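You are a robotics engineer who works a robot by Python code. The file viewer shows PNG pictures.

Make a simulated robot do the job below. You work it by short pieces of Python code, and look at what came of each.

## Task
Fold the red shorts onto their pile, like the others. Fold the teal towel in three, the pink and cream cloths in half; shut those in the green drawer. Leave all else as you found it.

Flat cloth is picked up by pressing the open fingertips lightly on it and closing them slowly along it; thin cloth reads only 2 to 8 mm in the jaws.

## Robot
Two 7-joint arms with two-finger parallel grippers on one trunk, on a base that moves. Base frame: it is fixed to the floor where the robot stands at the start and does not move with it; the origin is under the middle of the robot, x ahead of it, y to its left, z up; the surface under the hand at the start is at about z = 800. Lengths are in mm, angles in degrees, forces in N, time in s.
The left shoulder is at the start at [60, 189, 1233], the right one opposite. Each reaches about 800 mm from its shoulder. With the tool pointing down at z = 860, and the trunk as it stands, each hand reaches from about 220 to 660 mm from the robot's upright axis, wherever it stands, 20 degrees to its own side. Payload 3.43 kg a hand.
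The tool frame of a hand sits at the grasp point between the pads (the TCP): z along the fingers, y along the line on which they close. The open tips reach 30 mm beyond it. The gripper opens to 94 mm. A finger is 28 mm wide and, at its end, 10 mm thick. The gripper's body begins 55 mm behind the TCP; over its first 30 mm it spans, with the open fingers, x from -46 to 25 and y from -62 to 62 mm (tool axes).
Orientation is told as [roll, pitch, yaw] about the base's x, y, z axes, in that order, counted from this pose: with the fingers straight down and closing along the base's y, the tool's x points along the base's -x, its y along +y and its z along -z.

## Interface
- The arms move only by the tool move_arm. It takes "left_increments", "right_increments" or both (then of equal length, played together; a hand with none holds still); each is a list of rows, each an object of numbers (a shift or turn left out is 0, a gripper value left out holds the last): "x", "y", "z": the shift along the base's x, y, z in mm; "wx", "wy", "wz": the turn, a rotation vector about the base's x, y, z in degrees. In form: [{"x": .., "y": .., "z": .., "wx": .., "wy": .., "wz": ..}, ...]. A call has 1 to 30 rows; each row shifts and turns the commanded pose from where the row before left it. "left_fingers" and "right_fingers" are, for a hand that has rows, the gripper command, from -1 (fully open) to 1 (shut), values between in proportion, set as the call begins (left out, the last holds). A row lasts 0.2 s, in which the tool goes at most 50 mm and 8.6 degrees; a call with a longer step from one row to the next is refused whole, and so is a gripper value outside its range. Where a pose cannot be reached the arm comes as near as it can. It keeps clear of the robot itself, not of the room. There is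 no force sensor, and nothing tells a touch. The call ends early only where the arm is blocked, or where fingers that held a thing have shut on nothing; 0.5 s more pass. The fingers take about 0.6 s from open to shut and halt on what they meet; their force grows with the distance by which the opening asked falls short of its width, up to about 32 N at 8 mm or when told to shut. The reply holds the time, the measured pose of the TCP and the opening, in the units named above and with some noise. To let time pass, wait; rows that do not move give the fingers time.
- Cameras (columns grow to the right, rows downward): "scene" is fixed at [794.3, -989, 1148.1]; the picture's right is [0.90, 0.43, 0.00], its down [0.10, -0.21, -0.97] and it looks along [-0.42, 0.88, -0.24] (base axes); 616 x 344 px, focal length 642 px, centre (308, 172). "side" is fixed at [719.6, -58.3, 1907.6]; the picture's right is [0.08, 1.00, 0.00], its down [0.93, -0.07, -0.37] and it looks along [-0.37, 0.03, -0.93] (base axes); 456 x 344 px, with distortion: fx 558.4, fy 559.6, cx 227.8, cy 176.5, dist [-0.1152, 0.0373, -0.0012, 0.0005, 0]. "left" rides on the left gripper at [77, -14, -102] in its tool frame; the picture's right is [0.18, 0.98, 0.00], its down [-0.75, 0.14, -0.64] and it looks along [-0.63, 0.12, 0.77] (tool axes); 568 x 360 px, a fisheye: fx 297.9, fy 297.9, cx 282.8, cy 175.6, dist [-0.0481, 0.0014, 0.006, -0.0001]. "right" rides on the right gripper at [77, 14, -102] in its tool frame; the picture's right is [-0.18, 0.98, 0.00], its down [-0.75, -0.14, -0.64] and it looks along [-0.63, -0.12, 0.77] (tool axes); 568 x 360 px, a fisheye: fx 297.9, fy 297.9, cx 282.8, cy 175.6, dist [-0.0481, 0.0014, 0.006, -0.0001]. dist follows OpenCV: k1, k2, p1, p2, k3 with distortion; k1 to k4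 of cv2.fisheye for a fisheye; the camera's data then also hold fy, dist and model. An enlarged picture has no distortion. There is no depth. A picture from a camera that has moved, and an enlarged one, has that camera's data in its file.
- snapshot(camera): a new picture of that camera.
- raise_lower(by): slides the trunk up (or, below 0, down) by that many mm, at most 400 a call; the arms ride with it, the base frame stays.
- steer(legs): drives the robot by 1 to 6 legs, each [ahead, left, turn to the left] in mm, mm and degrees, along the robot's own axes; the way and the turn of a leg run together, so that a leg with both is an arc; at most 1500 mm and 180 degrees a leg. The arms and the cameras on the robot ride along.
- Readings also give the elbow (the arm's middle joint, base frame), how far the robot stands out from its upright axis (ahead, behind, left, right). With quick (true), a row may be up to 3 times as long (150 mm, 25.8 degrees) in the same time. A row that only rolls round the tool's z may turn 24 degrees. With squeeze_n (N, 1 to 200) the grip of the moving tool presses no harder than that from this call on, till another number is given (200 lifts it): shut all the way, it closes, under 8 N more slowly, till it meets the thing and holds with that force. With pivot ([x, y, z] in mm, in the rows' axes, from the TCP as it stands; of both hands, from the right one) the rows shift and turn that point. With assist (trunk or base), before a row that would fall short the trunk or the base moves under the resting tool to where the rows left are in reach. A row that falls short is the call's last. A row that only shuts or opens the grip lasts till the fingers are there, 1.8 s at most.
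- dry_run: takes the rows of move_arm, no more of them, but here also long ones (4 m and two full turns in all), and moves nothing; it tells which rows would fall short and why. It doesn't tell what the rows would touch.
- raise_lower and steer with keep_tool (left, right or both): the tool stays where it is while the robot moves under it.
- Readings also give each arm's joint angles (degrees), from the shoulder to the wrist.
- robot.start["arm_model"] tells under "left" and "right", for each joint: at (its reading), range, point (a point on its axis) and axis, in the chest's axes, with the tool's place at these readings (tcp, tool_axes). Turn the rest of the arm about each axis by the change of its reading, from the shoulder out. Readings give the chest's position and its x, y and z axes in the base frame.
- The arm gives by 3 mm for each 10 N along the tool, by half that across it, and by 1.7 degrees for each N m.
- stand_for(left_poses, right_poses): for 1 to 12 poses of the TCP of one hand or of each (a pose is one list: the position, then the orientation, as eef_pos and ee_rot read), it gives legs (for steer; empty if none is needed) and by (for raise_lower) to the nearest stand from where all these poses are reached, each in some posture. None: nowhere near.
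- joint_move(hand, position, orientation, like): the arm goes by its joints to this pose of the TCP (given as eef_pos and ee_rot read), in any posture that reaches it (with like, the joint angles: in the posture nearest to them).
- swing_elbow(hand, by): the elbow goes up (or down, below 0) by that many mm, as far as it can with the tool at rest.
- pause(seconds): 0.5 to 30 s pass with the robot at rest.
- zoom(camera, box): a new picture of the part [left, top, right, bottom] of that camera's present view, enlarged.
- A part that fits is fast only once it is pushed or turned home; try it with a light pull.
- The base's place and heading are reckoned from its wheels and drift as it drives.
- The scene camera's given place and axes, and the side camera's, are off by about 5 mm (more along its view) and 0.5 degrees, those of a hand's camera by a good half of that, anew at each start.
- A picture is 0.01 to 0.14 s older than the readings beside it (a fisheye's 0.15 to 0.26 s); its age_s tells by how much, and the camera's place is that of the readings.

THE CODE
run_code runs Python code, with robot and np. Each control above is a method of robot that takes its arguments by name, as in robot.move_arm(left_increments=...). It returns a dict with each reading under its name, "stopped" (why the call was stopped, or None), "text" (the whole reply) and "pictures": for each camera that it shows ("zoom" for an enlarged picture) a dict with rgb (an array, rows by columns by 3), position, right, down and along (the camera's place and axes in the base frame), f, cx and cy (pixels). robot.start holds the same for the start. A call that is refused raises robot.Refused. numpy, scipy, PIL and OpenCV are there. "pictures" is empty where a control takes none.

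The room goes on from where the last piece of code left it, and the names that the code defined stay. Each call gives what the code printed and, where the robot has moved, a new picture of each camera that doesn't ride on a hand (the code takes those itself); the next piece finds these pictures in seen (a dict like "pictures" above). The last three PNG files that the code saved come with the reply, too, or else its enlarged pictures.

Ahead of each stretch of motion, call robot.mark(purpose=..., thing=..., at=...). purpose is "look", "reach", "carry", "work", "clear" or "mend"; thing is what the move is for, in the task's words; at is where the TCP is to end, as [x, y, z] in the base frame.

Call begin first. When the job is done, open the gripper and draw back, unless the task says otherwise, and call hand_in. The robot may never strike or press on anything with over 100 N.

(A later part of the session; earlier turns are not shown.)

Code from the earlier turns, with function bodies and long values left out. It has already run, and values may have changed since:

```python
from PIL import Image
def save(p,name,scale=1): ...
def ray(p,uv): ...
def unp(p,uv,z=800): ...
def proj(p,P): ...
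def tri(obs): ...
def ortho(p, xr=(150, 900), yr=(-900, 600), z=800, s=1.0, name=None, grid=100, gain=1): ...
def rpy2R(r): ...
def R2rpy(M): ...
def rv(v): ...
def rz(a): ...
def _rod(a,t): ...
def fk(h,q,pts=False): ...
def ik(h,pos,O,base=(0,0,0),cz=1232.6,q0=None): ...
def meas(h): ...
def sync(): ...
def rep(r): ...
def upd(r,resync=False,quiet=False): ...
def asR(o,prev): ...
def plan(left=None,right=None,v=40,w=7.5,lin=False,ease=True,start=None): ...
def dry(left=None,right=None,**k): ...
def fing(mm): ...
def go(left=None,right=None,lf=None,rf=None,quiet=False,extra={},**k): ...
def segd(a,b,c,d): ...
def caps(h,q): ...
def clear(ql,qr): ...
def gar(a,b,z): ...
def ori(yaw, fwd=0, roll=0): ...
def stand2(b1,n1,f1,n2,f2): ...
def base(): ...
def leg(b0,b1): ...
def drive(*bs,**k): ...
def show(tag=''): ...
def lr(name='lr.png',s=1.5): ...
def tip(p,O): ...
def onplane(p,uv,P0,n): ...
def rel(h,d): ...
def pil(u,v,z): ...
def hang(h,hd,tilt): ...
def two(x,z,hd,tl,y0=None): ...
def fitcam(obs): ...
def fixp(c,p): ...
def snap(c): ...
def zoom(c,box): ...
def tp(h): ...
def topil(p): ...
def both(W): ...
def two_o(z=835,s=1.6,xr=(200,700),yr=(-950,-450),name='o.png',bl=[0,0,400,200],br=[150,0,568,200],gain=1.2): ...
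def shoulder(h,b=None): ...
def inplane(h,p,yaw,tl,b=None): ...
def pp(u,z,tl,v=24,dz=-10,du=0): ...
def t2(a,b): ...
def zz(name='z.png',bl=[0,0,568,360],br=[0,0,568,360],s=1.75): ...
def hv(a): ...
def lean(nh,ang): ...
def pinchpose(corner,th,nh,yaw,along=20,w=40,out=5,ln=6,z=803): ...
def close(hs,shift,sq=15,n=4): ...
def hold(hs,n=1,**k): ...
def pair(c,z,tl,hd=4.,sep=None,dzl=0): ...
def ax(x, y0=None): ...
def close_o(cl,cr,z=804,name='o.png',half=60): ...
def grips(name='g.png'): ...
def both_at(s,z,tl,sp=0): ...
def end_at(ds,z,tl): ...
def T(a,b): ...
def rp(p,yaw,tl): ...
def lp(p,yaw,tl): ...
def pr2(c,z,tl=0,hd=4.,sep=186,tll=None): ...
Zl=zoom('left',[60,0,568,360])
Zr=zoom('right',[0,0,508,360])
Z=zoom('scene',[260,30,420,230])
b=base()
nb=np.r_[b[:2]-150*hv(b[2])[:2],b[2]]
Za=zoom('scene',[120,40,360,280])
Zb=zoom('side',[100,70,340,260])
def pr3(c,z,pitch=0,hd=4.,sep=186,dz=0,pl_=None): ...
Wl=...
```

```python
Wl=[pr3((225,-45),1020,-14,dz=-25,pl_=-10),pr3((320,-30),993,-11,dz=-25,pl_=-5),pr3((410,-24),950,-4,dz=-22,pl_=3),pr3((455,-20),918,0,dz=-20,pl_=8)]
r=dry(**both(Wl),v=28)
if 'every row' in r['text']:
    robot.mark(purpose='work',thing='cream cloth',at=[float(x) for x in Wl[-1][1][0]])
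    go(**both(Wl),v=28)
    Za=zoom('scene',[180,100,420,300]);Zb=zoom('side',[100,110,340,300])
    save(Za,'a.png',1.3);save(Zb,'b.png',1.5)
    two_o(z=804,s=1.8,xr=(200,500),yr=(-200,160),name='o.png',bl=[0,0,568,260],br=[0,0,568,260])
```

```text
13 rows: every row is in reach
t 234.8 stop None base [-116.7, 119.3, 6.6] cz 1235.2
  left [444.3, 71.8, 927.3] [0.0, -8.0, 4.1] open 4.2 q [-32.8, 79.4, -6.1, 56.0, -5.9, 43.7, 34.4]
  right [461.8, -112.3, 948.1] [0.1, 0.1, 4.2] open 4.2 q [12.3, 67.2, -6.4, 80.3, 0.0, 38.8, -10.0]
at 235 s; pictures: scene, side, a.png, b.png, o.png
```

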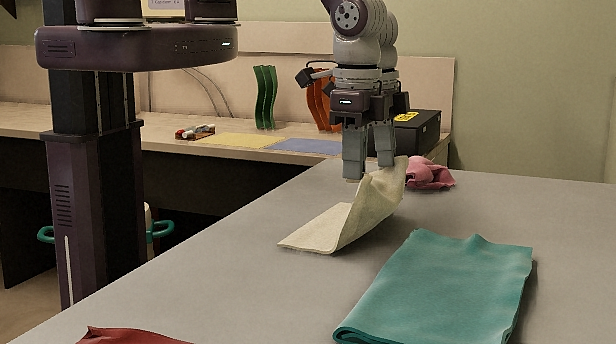

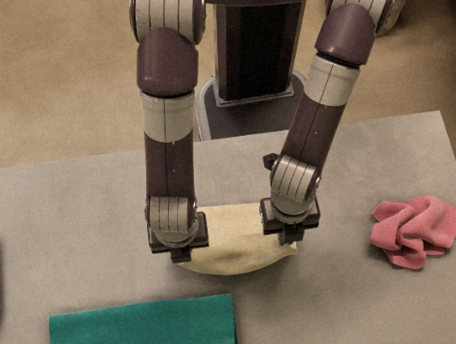

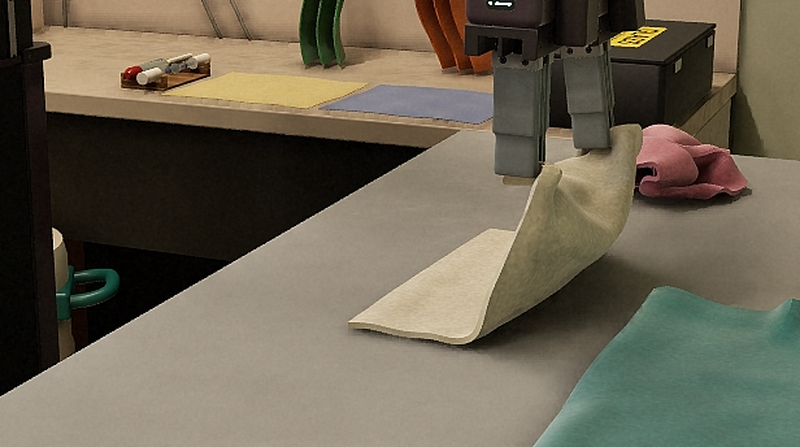

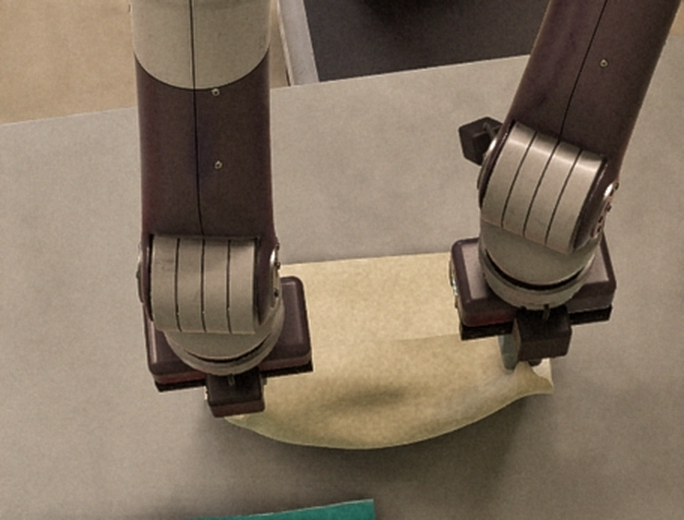

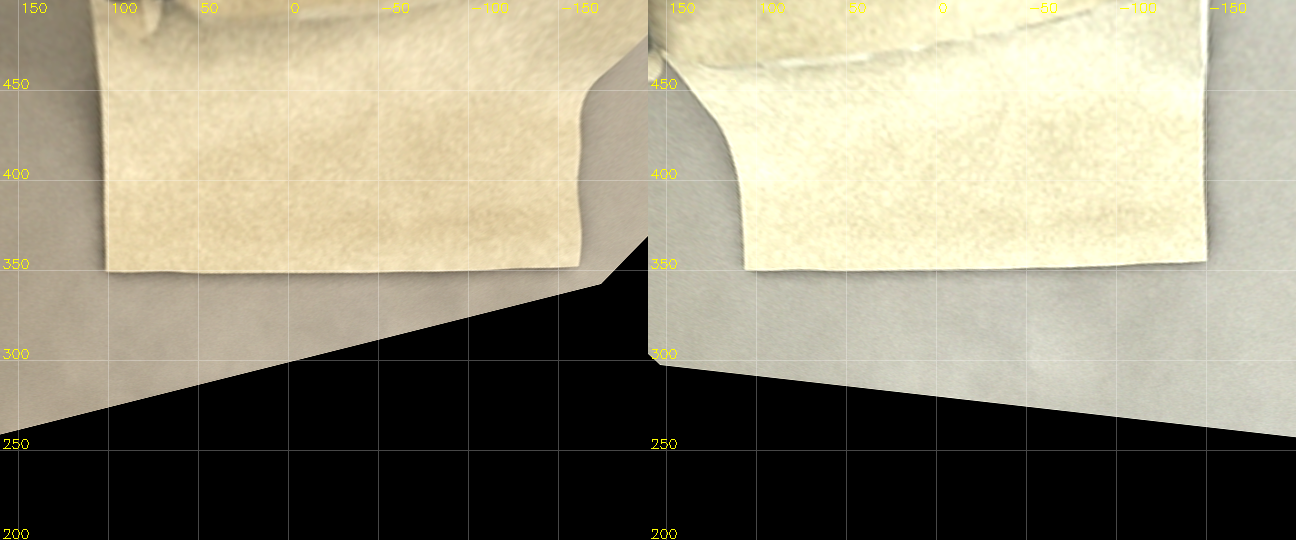

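```python
Wl=[pr3((447,-22),880,0,hd=3,dz=-10,pl_=6),pr3((412,-24),842,0,hd=2,dz=-3,pl_=3),pr3((371,-25),822,0,hd=1.5,dz=0,pl_=0)]
r=dry(**both(Wl),v=24)
if 'every row' in r['text']:
    robot.mark(purpose='work',thing='cream cloth',at=[float(x) for x in Wl[-1][1][0]])
    go(**both(Wl),v=24)
    Za=zoom('scene',[230,150,430,290]);save(Za,'a.png',1.3)
    close_o([360,70],[360,-120],z=804,name='o.png',half=60)
    Zb=zoom('side',[130,150,330,300]);save(Zb,'b.png',1.5)
```

```text
7 rows: every row is in reach
t 237.2 stop None base [-116.7, 119.3, 6.6] cz 1235.2
  left [368.9, 67.7, 851.5] [0.1, -0.1, 1.7] open 4.2 q [-35.4, 80.2, 0.4, 62.6, -0.3, 36.6, 30.8]
  right [374.1, -117.2, 851.9] [-0.1, -0.1, 1.6] open 4.2 q [14.2, 67.7, 4.6, 92.8, -0.3, 14.7, -9.0]
at 237 s; pictures: scene, side, a.png, o.png, b.png
```

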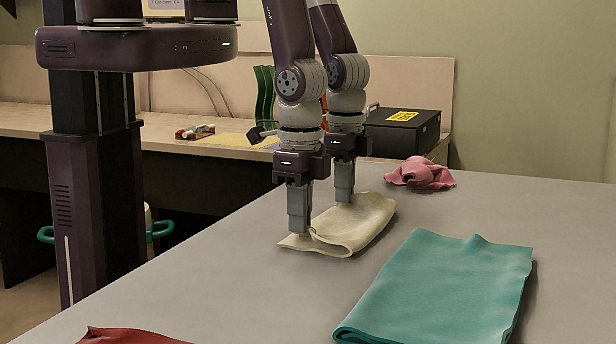

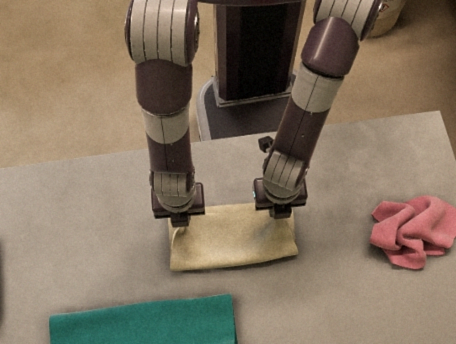

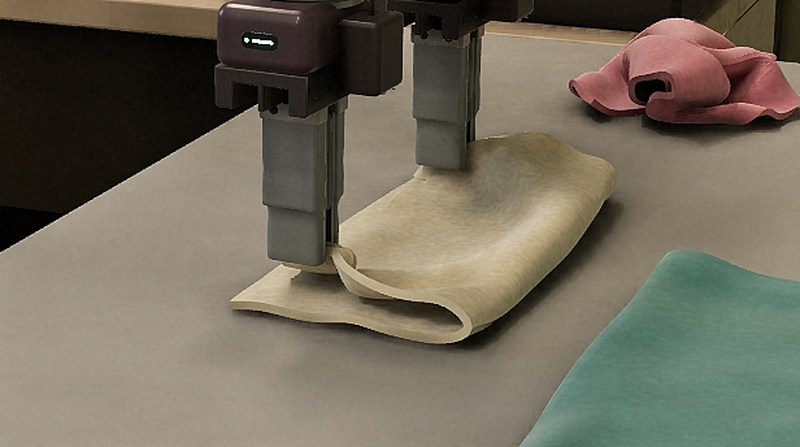

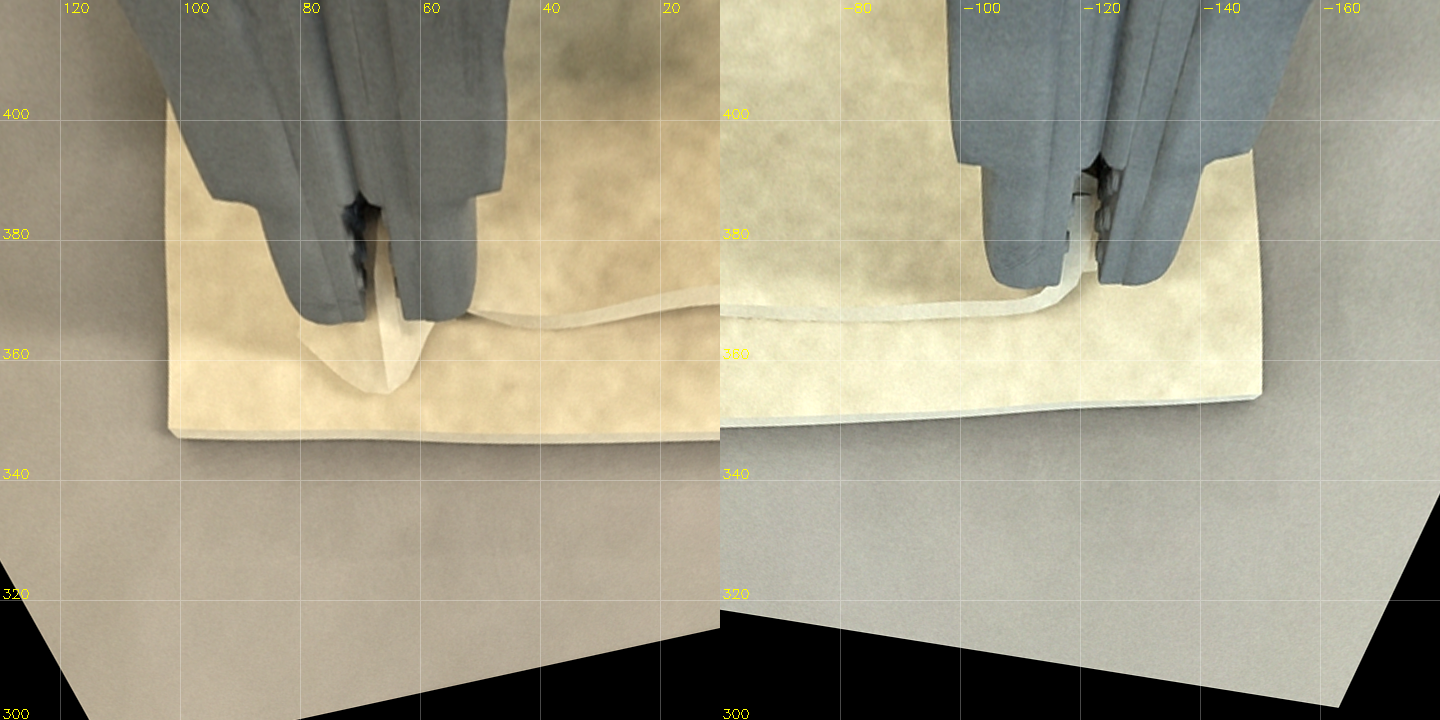

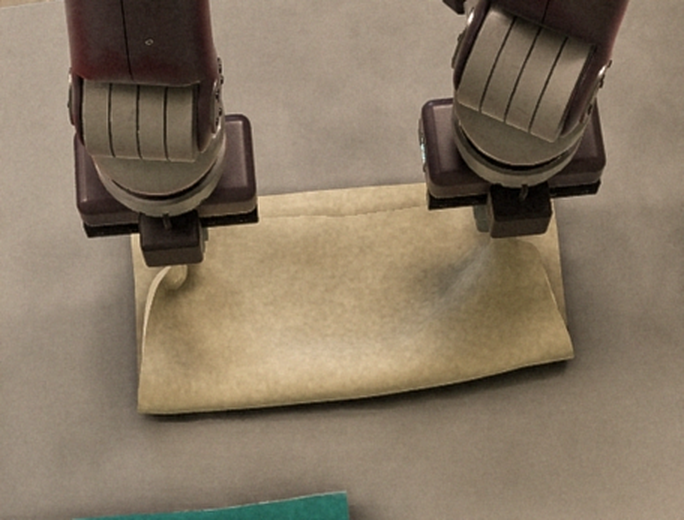

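```python
show('before')
assert abs(tp('left')[0]-369)<5 and abs(tp('right')[0]-374)<5
Wl=[pr3((357,-25),818,0,hd=1.5,dz=0,pl_=0)]
robot.mark(purpose='work',thing='cream cloth',at=[float(x) for x in Wl[-1][1][0]])
go(**both(Wl),v=10,quiet=True)
robot.mark(purpose='clear',thing='cream cloth',at=[360.,-160.,930.])
go(left=[rel('left',[0,7,2]),rel('left',[0,18,12])],right=[rel('right',[0,-7,2]),rel('right',[0,-18,12])],lf=38,rf=38,v=7,ease=False,quiet=True)
go(left=[rel('left',[0,14,45])],right=[rel('right',[0,-14,45])],v=25)
Za=zoom('scene',[230,150,430,290]);save(Za,'a.png',1.3)
two_o(z=808,s=2,xr=(300,520),yr=(-200,150),name='o.png',bl=[60,0,508,300],br=[60,0,508,300])
Zb=zoom('side',[130,150,330,300]);save(Zb,'b.png',1.5)
```

```text
before l: cmd [368.6  68.  852. ] meas [368.9, 67.7, 851.5] rot [0.1, -0.1, 1.7] op 4.2 | r: cmd [ 373.4 -118.   852. ] meas [374.1, -117.2, 851.9] rot [-0.1, -0.1, 1.6] op 4.2 |
t 240.3 stop None base [-116.7, 119.3, 6.6] cz 1234.9
  left [354.8, 100.1, 904.7] [0.1, -0.2, 1.7] open 38.1 q [-32.8, 66.2, 4.2, 76.8, -0.3, 32.5, 28.2]
  right [359.2, -149.8, 905.2] [0.0, 0.0, 1.6] open 38.4 q [19.0, 58.0, 5.0, 100.0, -0.1, 16.7, -14.1]
at 240 s; pictures: scene, side, a.png, o.png, b.png
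```

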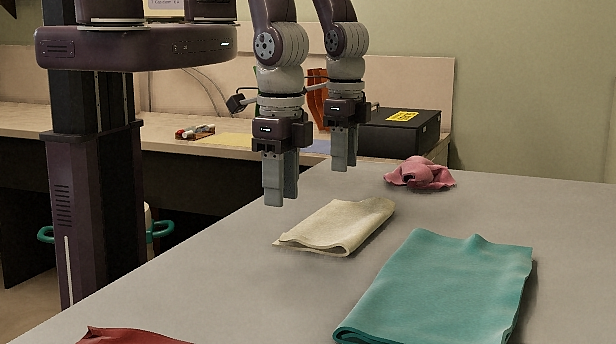

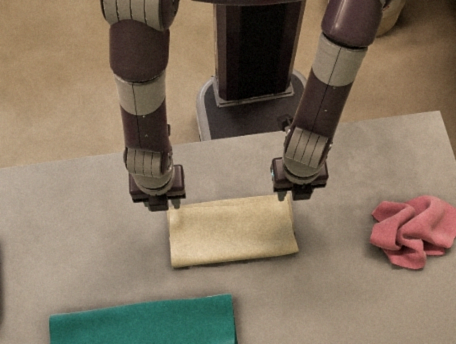

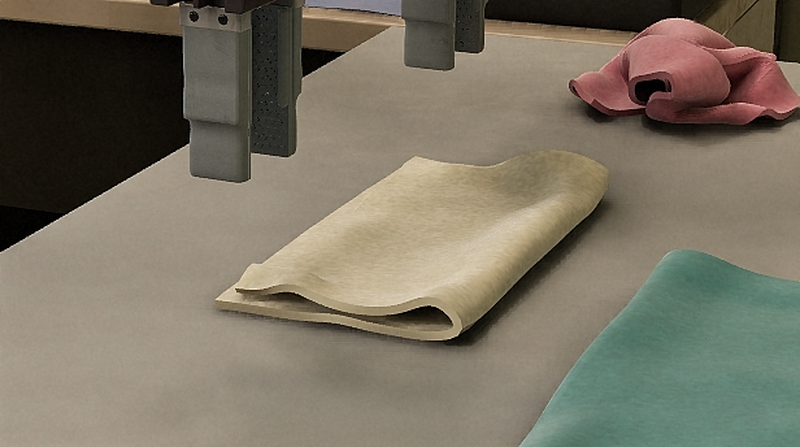

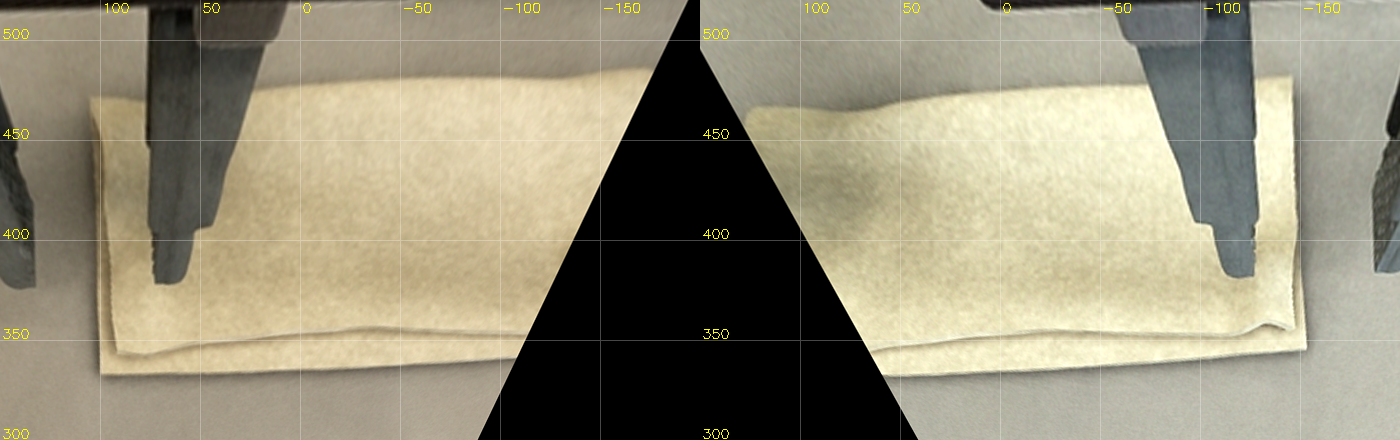

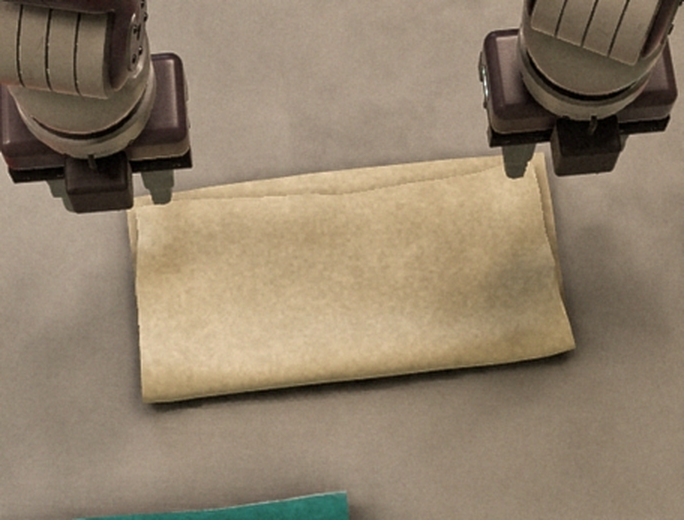

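```python
Z=zoom('side',[356,180,456,285])
ortho(Z,xr=(330,550),yr=(220,470),z=810,s=4,name='a.png',grid=20,gain=1.3)
Za=zoom('scene',[372,140,472,200]);save(Za,'b.png',1.8)
Zl=zoom('left',[400,120,568,290]);save(Zl,'c.png',1.6)
```

```text
at 240 s; pictures: a.png, b.png, c.png
```

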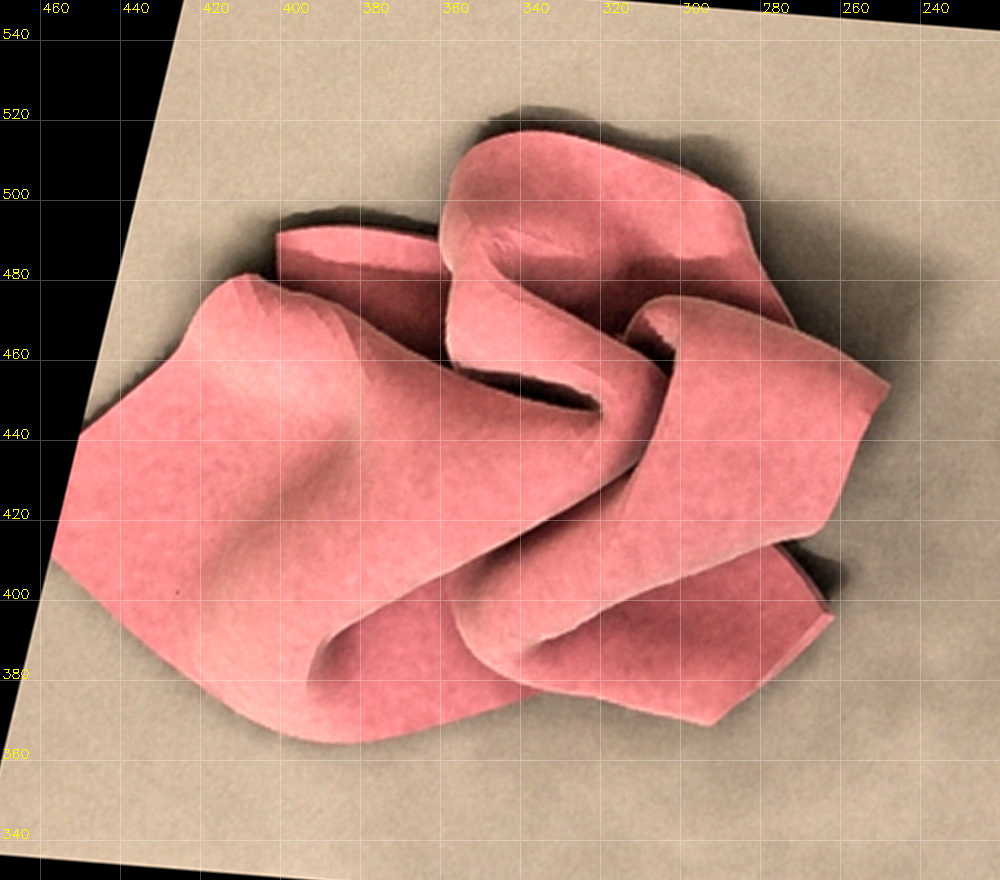

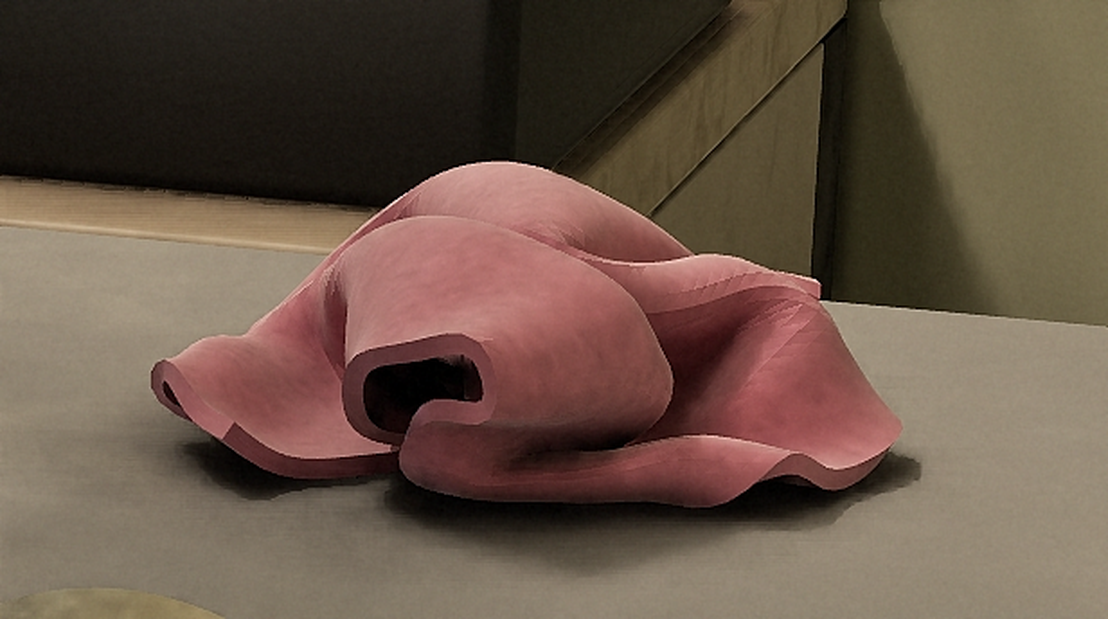

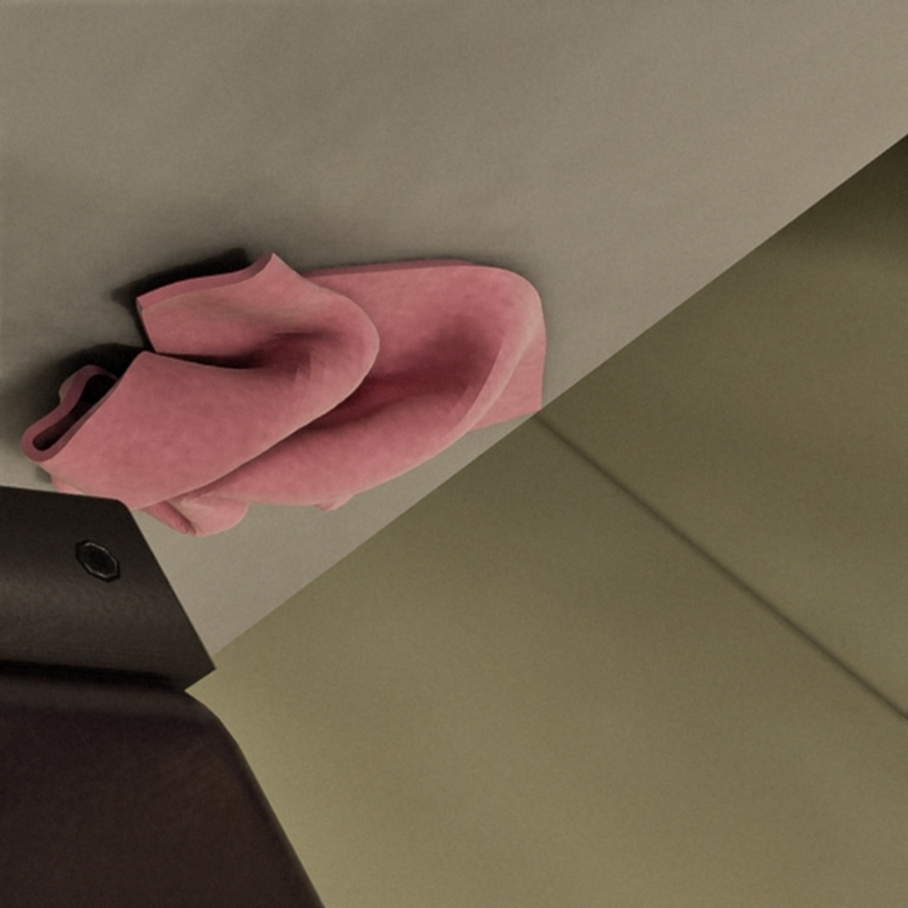

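```python
def o2uv(Z,px,xr,yr,s,z): return proj(Z,np.array([[xr[1]-px[1]/s,yr[1]-px[0]/s,z]]))[0]
f=lambda px:o2uv(Z,px,(330,550),(220,470),4,810)
for nm,a,b_,c in [('P1',(833,618),(232,425),(138,298)),('L1',(712,724),(157,368),(272,255)),('rollnear',(822,528),(360,355),(145,352)),('rollfar',(889,385),(480,338),(38,462))]:
    print(nm,np.round(tri([(Z,f(a)),(Za,np.array(b_)/1.8)])[0],1),np.round(tri([(Z,f(a)),(Zl,np.array(c)/1.6)])[0],1))
print('P2',[np.round(unp(Zl,np.array([541,408])/1.6,z),1) for z in (802,806,810)])
print('table edge',[np.round(unp(Zl,np.array(u)/1.6,800),1) for u in ((215,655),(600,368),(900,140))])
```

```text
P1 [400.4 260.7 815.6] [394.9 262.8 812.2]
L1 [374.6 290.  818.1] [368.2 292.8 814.5]
rollnear [427.5 258.1 833.8] [415.1 268.7 818.1]
rollfar [461.3 238.  844.5] [458.  244.4 839.2]
P2 [array([417.7, 482.5, 802. ]), array([415. , 474.7, 806. ]), array([412.2, 466.9, 810. ])]
table edge [array([659.7, 508. , 800. ]), array([394.1, 486.8, 800. ]), array([292.3, 476.8, 800. ])]
at 240 s; pictures: none, as the robot has not moved
```

```python
pL,OL=pinchpose(np.array([415,475.]),-125,-35,-125,along=17,w=41,out=4,ln=2.5,z=800.3)
pR=np.array([392,275,800.3]);OR=lean(18,3)@ori(108)
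Wp=[(tip([385,300,915],ori(-60)),tip([365,70,905],ori(55))),(tip(pL+[0,0,58],OL),tip(pR+[0,0,62],OR))]
dry(**both(Wp))
print(pL,np.round(ik('left',*tip(pL,OL),base(),1235)[0]),np.round(ik('right',*tip(pR,OR),base(),1235)[0]))
dry(**both(Wp+[(tip(pL,OL),tip(pR,OR))]))
print([j['range'] for j in robot.start['arm_model']['left']['joints']] if 'joints' in robot.start['arm_model']['left'] else robot.start['arm_model']['left'].keys())
```

```text
18 rows: every row is in reach
[418.8 451.6 800.3] [  10.   84.    1.   59.    3.   35. -144.] [-32.  89.   1.  47.  -2.  41. -68.]
20 rows: every row is in reach
dict_keys(['at', 'range', 'point', 'axis', 'slides', 'tcp', 'tool_axes'])
at 240 s; pictures: scene, side
```

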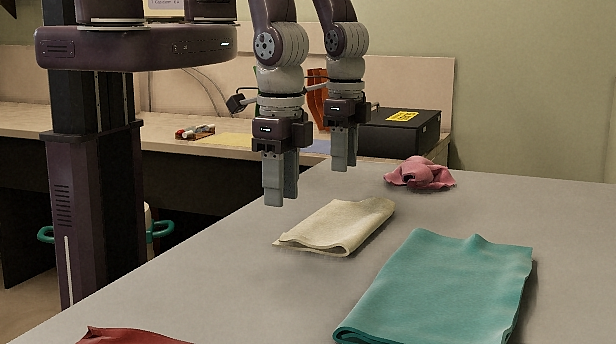

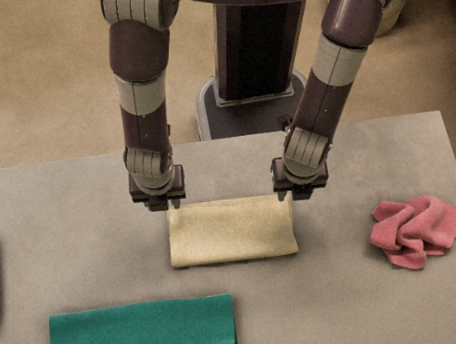

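```python
print(robot.start['arm_model']['left']['range'])
robot.mark(purpose='reach',thing='pink cloth',at=[float(x) for x in tip(pR,OR)[0]])
go(**both(Wp),lf=41,rf=40)
ZL=zoom('left',[170,20,400,230]);ZR=zoom('right',[170,20,400,230])
Image.fromarray(np.hstack([ZL['rgb'],ZR['rgb']]).astype('uint8')).resize((1500,int(1500*ZL['rgb'].shape[0]/(2*ZL['rgb'].shape[1])))).save('a.png')
a=ortho(ZL,xr=(360,480),yr=(400,520),z=805,s=6,grid=20,gain=1.3);b=ortho(ZR,xr=(340,460),yr=(220,340),z=813,s=6,grid=20,gain=1.3)
Image.fromarray(np.hstack([a,b])).save('o.png')
```

```text
[[-129.0, 129.0], [-18.0, 155.0], [-26.0, 95.0], [2.0, 147.0], [-164.0, 164.0], [-115.0, 55.0], [-172.0, 172.0]]
t 245.1 stop None base [-116.7, 119.3, 6.6] cz 1235.1
  left [418.7, 452.0, 888.2] [2.5, -0.2, -124.7] open 41.2 q [9.7, 72.7, 3.8, 65.2, 3.4, 36.7, -143.6]
  right [390.8, 274.3, 891.8] [-2.8, 0.1, 107.6] open 38.4 q [-32.1, 79.8, -4.1, 60.3, -1.8, 41.2, -67.8]
at 245 s; pictures: scene, side, a.png, o.png
```

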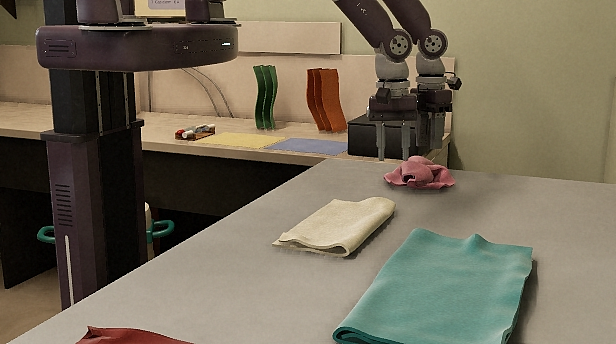

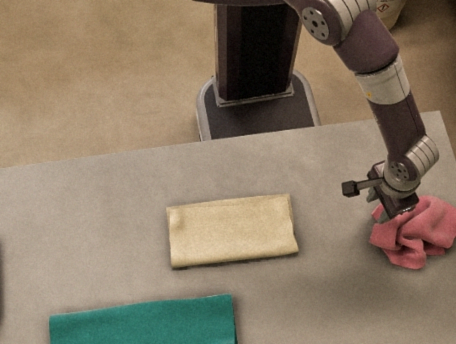

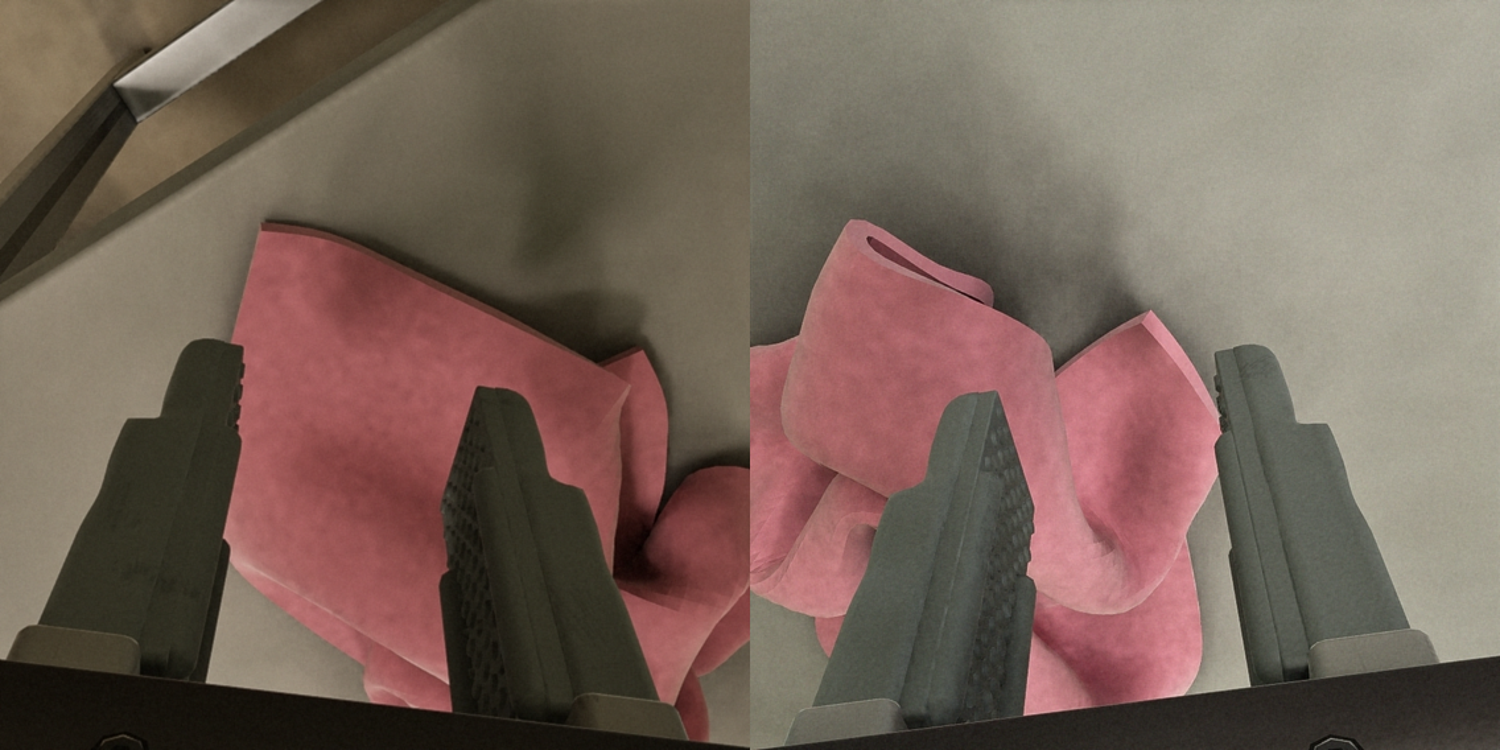

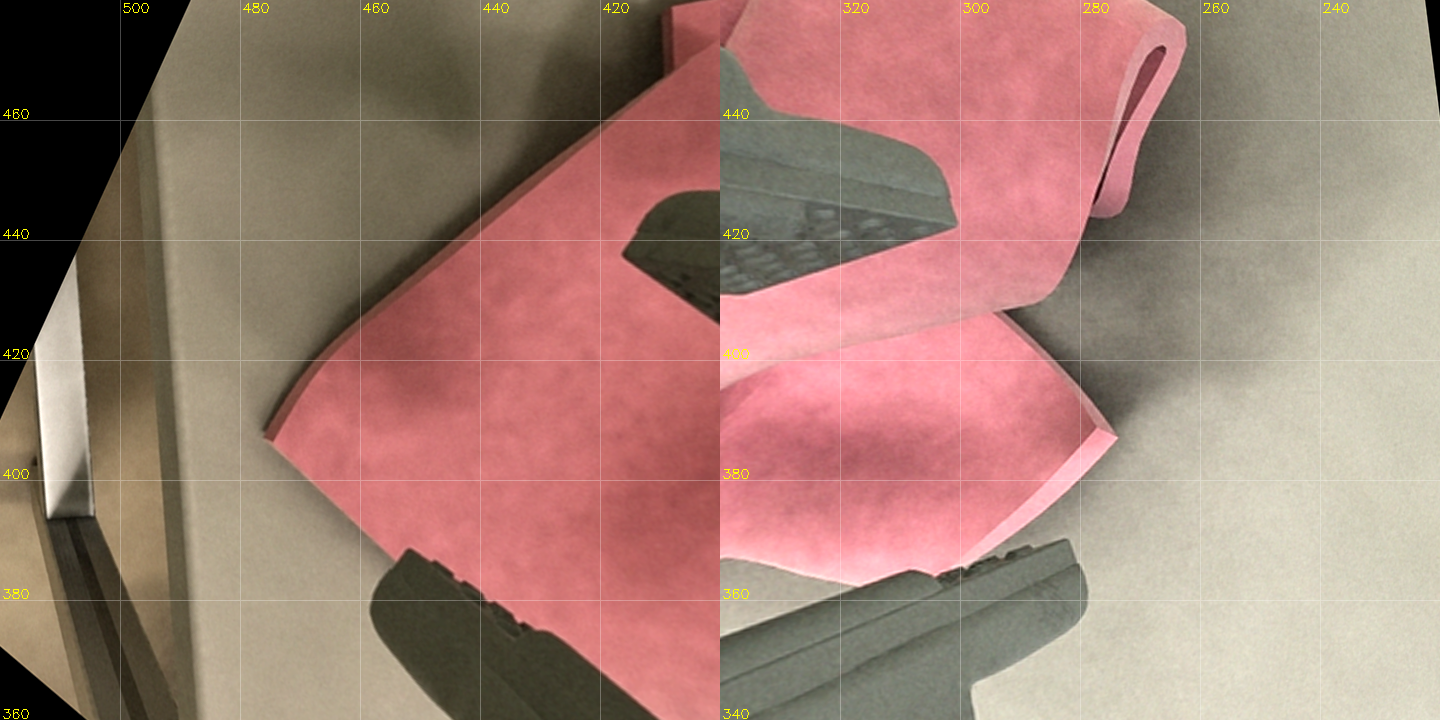

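```python
pL,OL=pinchpose(np.array([407.5,475.]),-134,-44,-134,along=17,w=41,out=4,ln=2.5,z=800.3)
pR=np.array([384.5,288.5,800.3]);n=hv(18)
Wp=[(tip(pL+[0,0,35],OL),tip(pR-8*n+[0,0,36],OR)),(tip(pL+[0,0,18],OL),tip(pR-5*n+[0,0,19],OR)),(tip(pL+[0,0,8],OL),tip(pR+[0,0,8],OR)),(tip(pL,OL),tip(pR,OR))]
robot.mark(purpose='reach',thing='pink cloth',at=[float(x) for x in tip(pR,OR)[0]])
go(**both(Wp),v=15,quiet=True);show('down')
def gz(name,box=[190,70,380,230]):
    ZL=zoom('left',box);ZR=zoom('right',box)
    im=np.hstack([ZL['rgb'],ZR['rgb']]).astype('uint8');Image.fromarray(im).resize((1400,int(1400*im.shape[0]/im.shape[1]))).save(name)
gz('a.png')
```

```text
down l: cmd [406.6 452.2 830.3] meas [407.1, 452.0, 833.6] rot [2.9, 0.1, -133.9] op 40.9 | r: cmd [383.  288.  830.3] meas [383.9, 289.6, 835.2] rot [-3.8, -0.1, 107.9] op 40.6 |
at 247 s; pictures: scene, side, a.png
```

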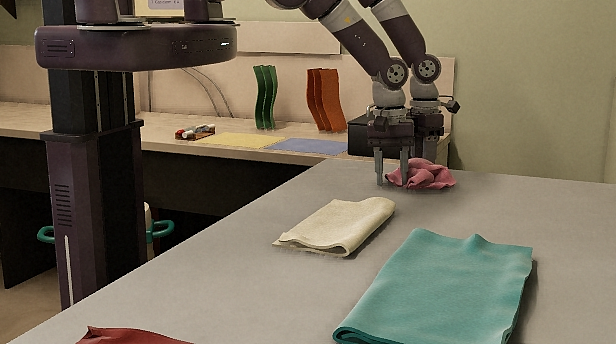

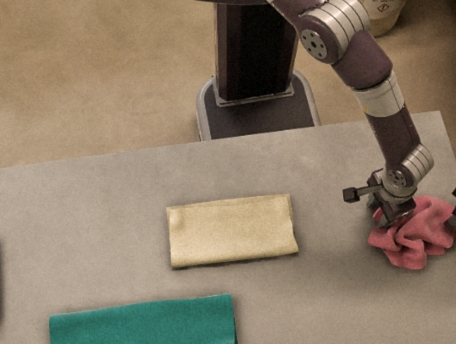

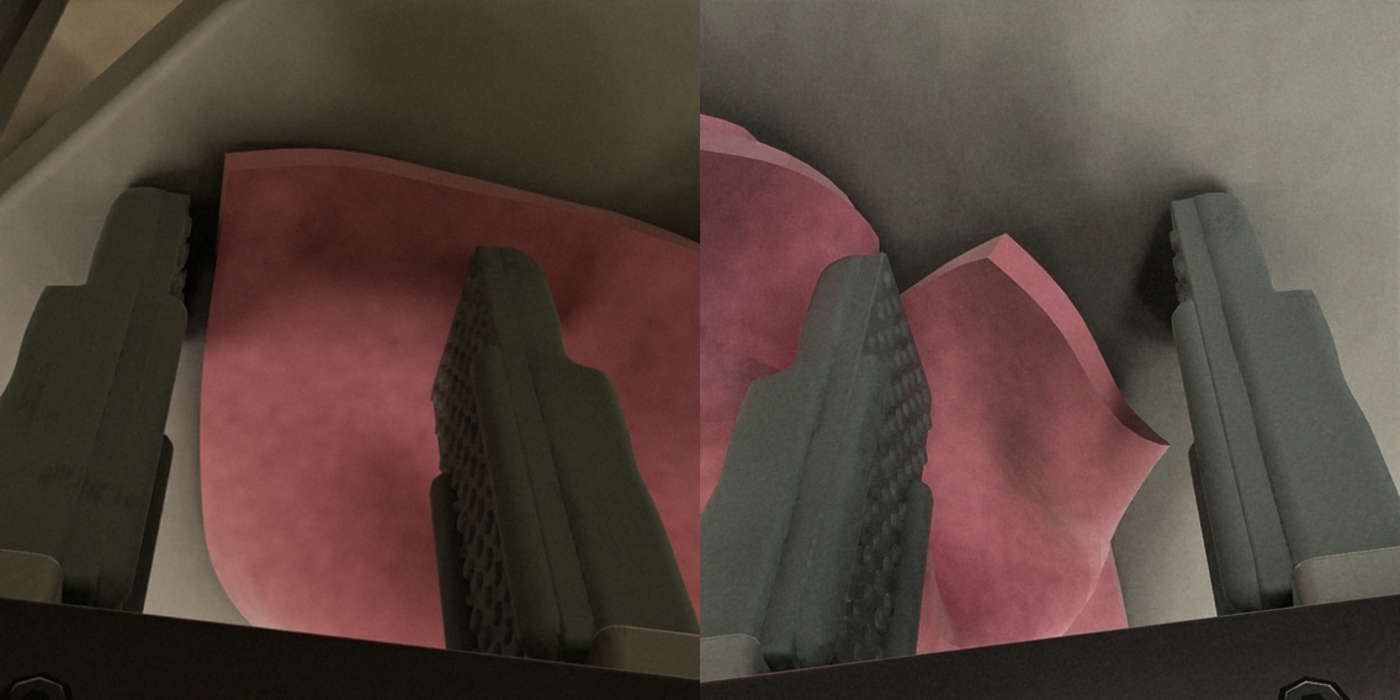

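```python
close(['left','right'],{'left':9*hv(-44),'right':6*hv(18)},n=3,sq=25)
gz('a.png')
```

```text
closed l: cmd [413.1 446.  830.3] meas [415.6, 446.3, 834.3] rot [3.0, 0.0, -133.8] op 5.0 | r: cmd [388.7 289.9 830.3] meas [390.7, 291.8, 836.1] rot [-3.6, -0.3, 108.0] op 3.1 |
at 249 s; pictures: scene, side, a.png
```

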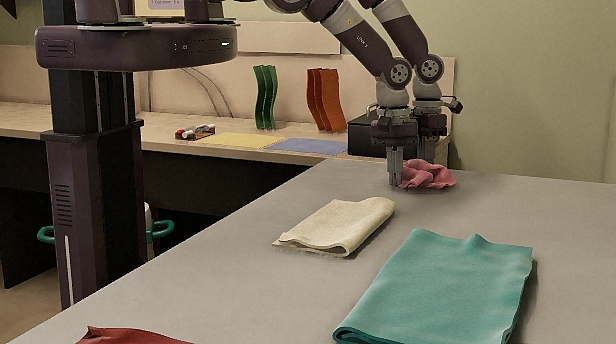

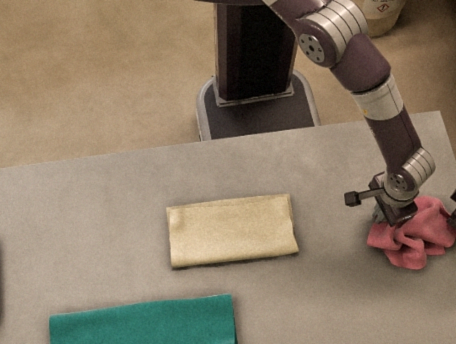

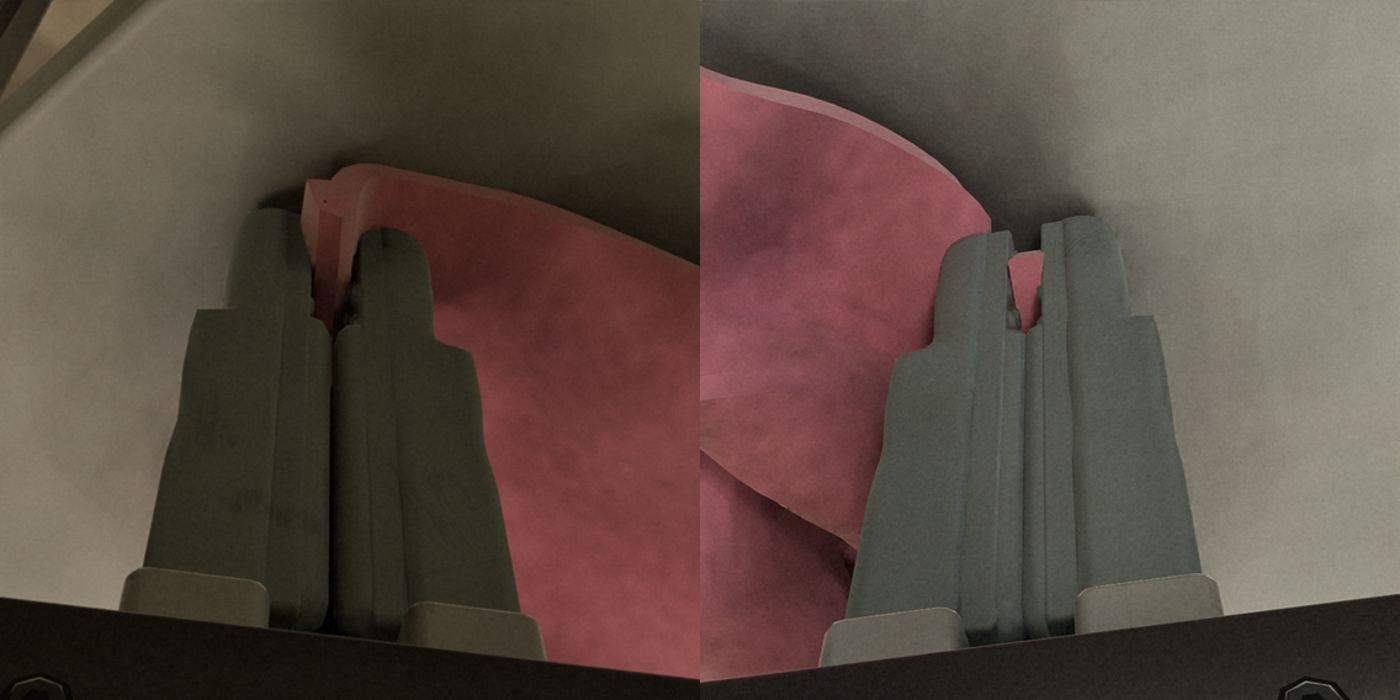

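```python
def pr4(c,z,tl=0,hd=4.,sep=205,dz=0,tlr=None,yl=0,yr=0):
    c=np.array([c[0],c[1],z],float);n=hv(hd+90)
    s=np.sqrt(sep**2-dz**2)
    pl=c+n*s/2+[0,0,dz];pr=c-n*s/2
    return tip(pl,inplane('left',pl,hd-90+yl,tl)),tip(pr,inplane('right',pr,hd+90+yr,tl if tlr is None else tlr))
Wl=[pr4((392,362),870,2,hd=-8,sep=172,yl=-26,yr=22),pr4((345,330),975,1,hd=-2,sep=195,yl=-10,yr=10),pr4((285,290),1075,0,hd=4,sep=205)]
r=dry(**both(Wl),v=32)
if 'every row' in r['text']:
    robot.mark(purpose='work',thing='pink cloth',at=[float(x) for x in Wl[-1][1][0]])
    go(**both(Wl),lf=0,rf=0,v=32,extra=dict(squeeze_n=200))
    Za=zoom('scene',[260,30,460,210]);save(Za,'a.png',1.5)
    Zb=zoom('side',[276,80,456,250]);save(Zb,'b.png',1.5)
    gz('c.png',[60,0,508,300])
```

```text
11 rows: every row is in reach
t 252.0 stop None base [-116.7, 119.3, 6.6] cz 1236.3
  left [278.4, 391.6, 1105.0] [0.0, -0.2, -86.0] open 4.8 q [5.7, 22.5, 7.5, 112.0, 0.3, 37.8, -98.4]
  right [292.6, 187.4, 1105.1] [0.1, -0.2, 93.8] open 3.1 q [-30.4, 33.6, -1.9, 105.4, 0.2, 42.8, -57.0]
at 254 s; pictures: scene, side, a.png, b.png, c.png
```

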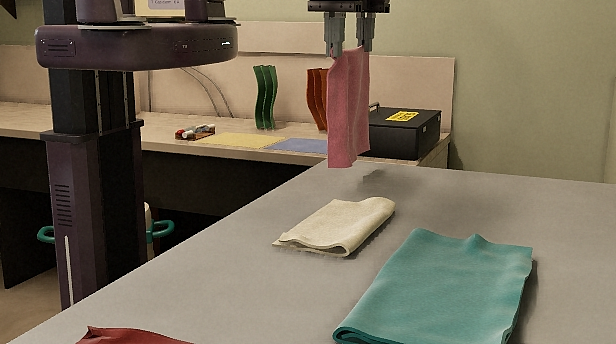

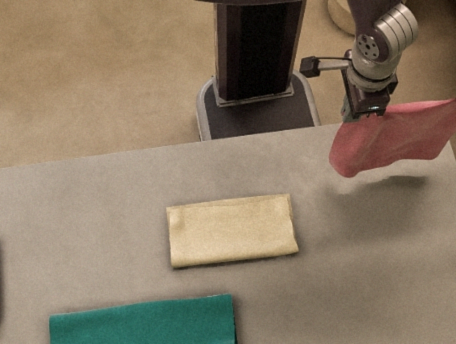

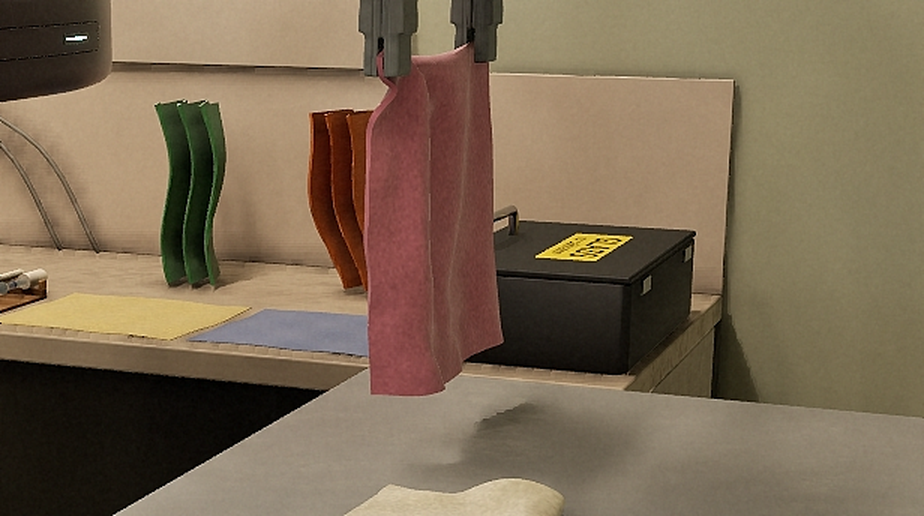

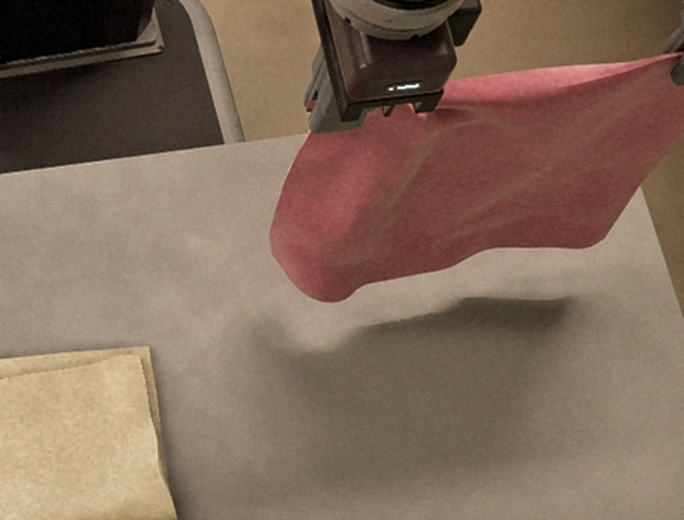

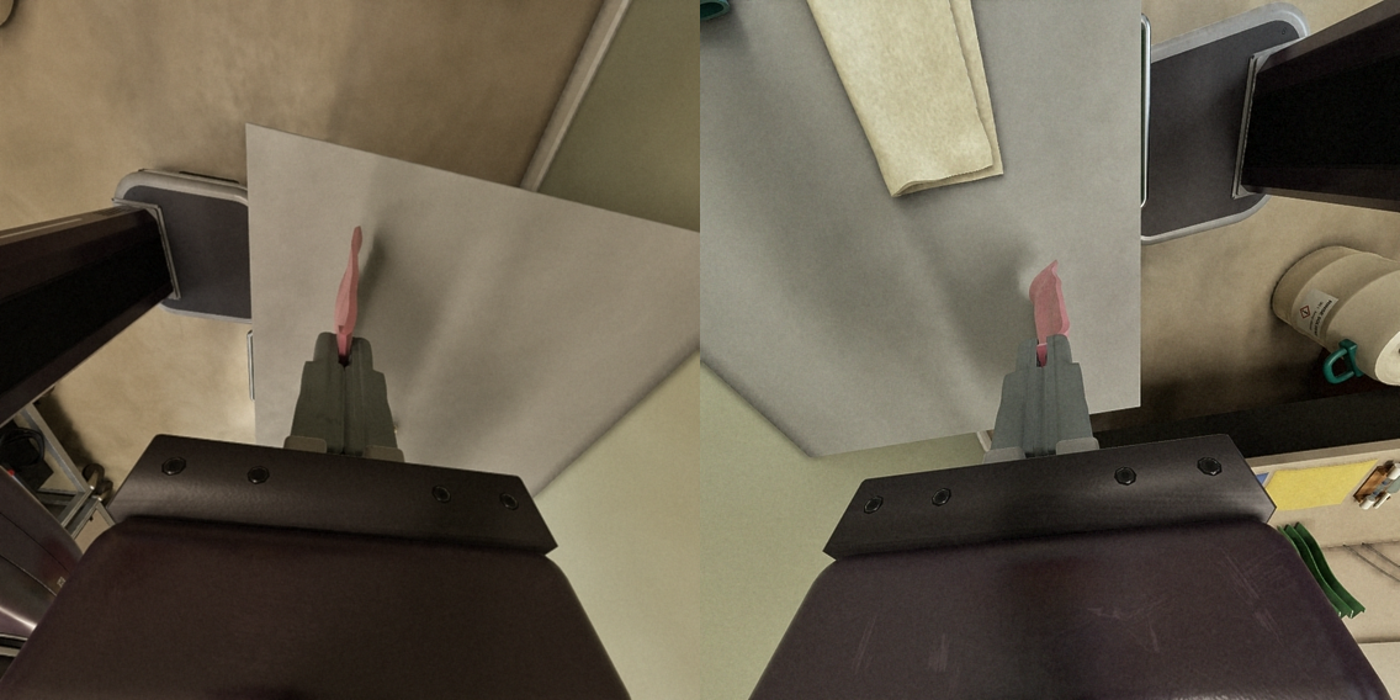

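```python
print(tri([(Za,np.array([372,393])/1.5),(Zb,np.array([272,243])/1.5)]))
print(tri([(Za,np.array([503,343])/1.5),(Zb,np.array([605,237])/1.5)]))
print(tri([(Za,np.array([443,388])/1.5),(Zb,np.array([335,302])/1.5)]))
Zc=zoom('scene',[315,20,385,80]);save(Zc,'a.png',1.5)
print(tp('left'),tp('right'))
```

```text
(array([288.1, 186.8, 850.5]), [4.72351633377761, 4.723516333777622])
(array([303.4, 416.8, 846.5]), [7.575222157718558, 7.575222157718461])
(array([331.7, 222.2, 850.4]), [1.9892789525750223, 1.9892789525751915])
[ 278.4  391.5 1075. ] [ 292.5  187.5 1075.1]
at 254 s; pictures: a.png
```

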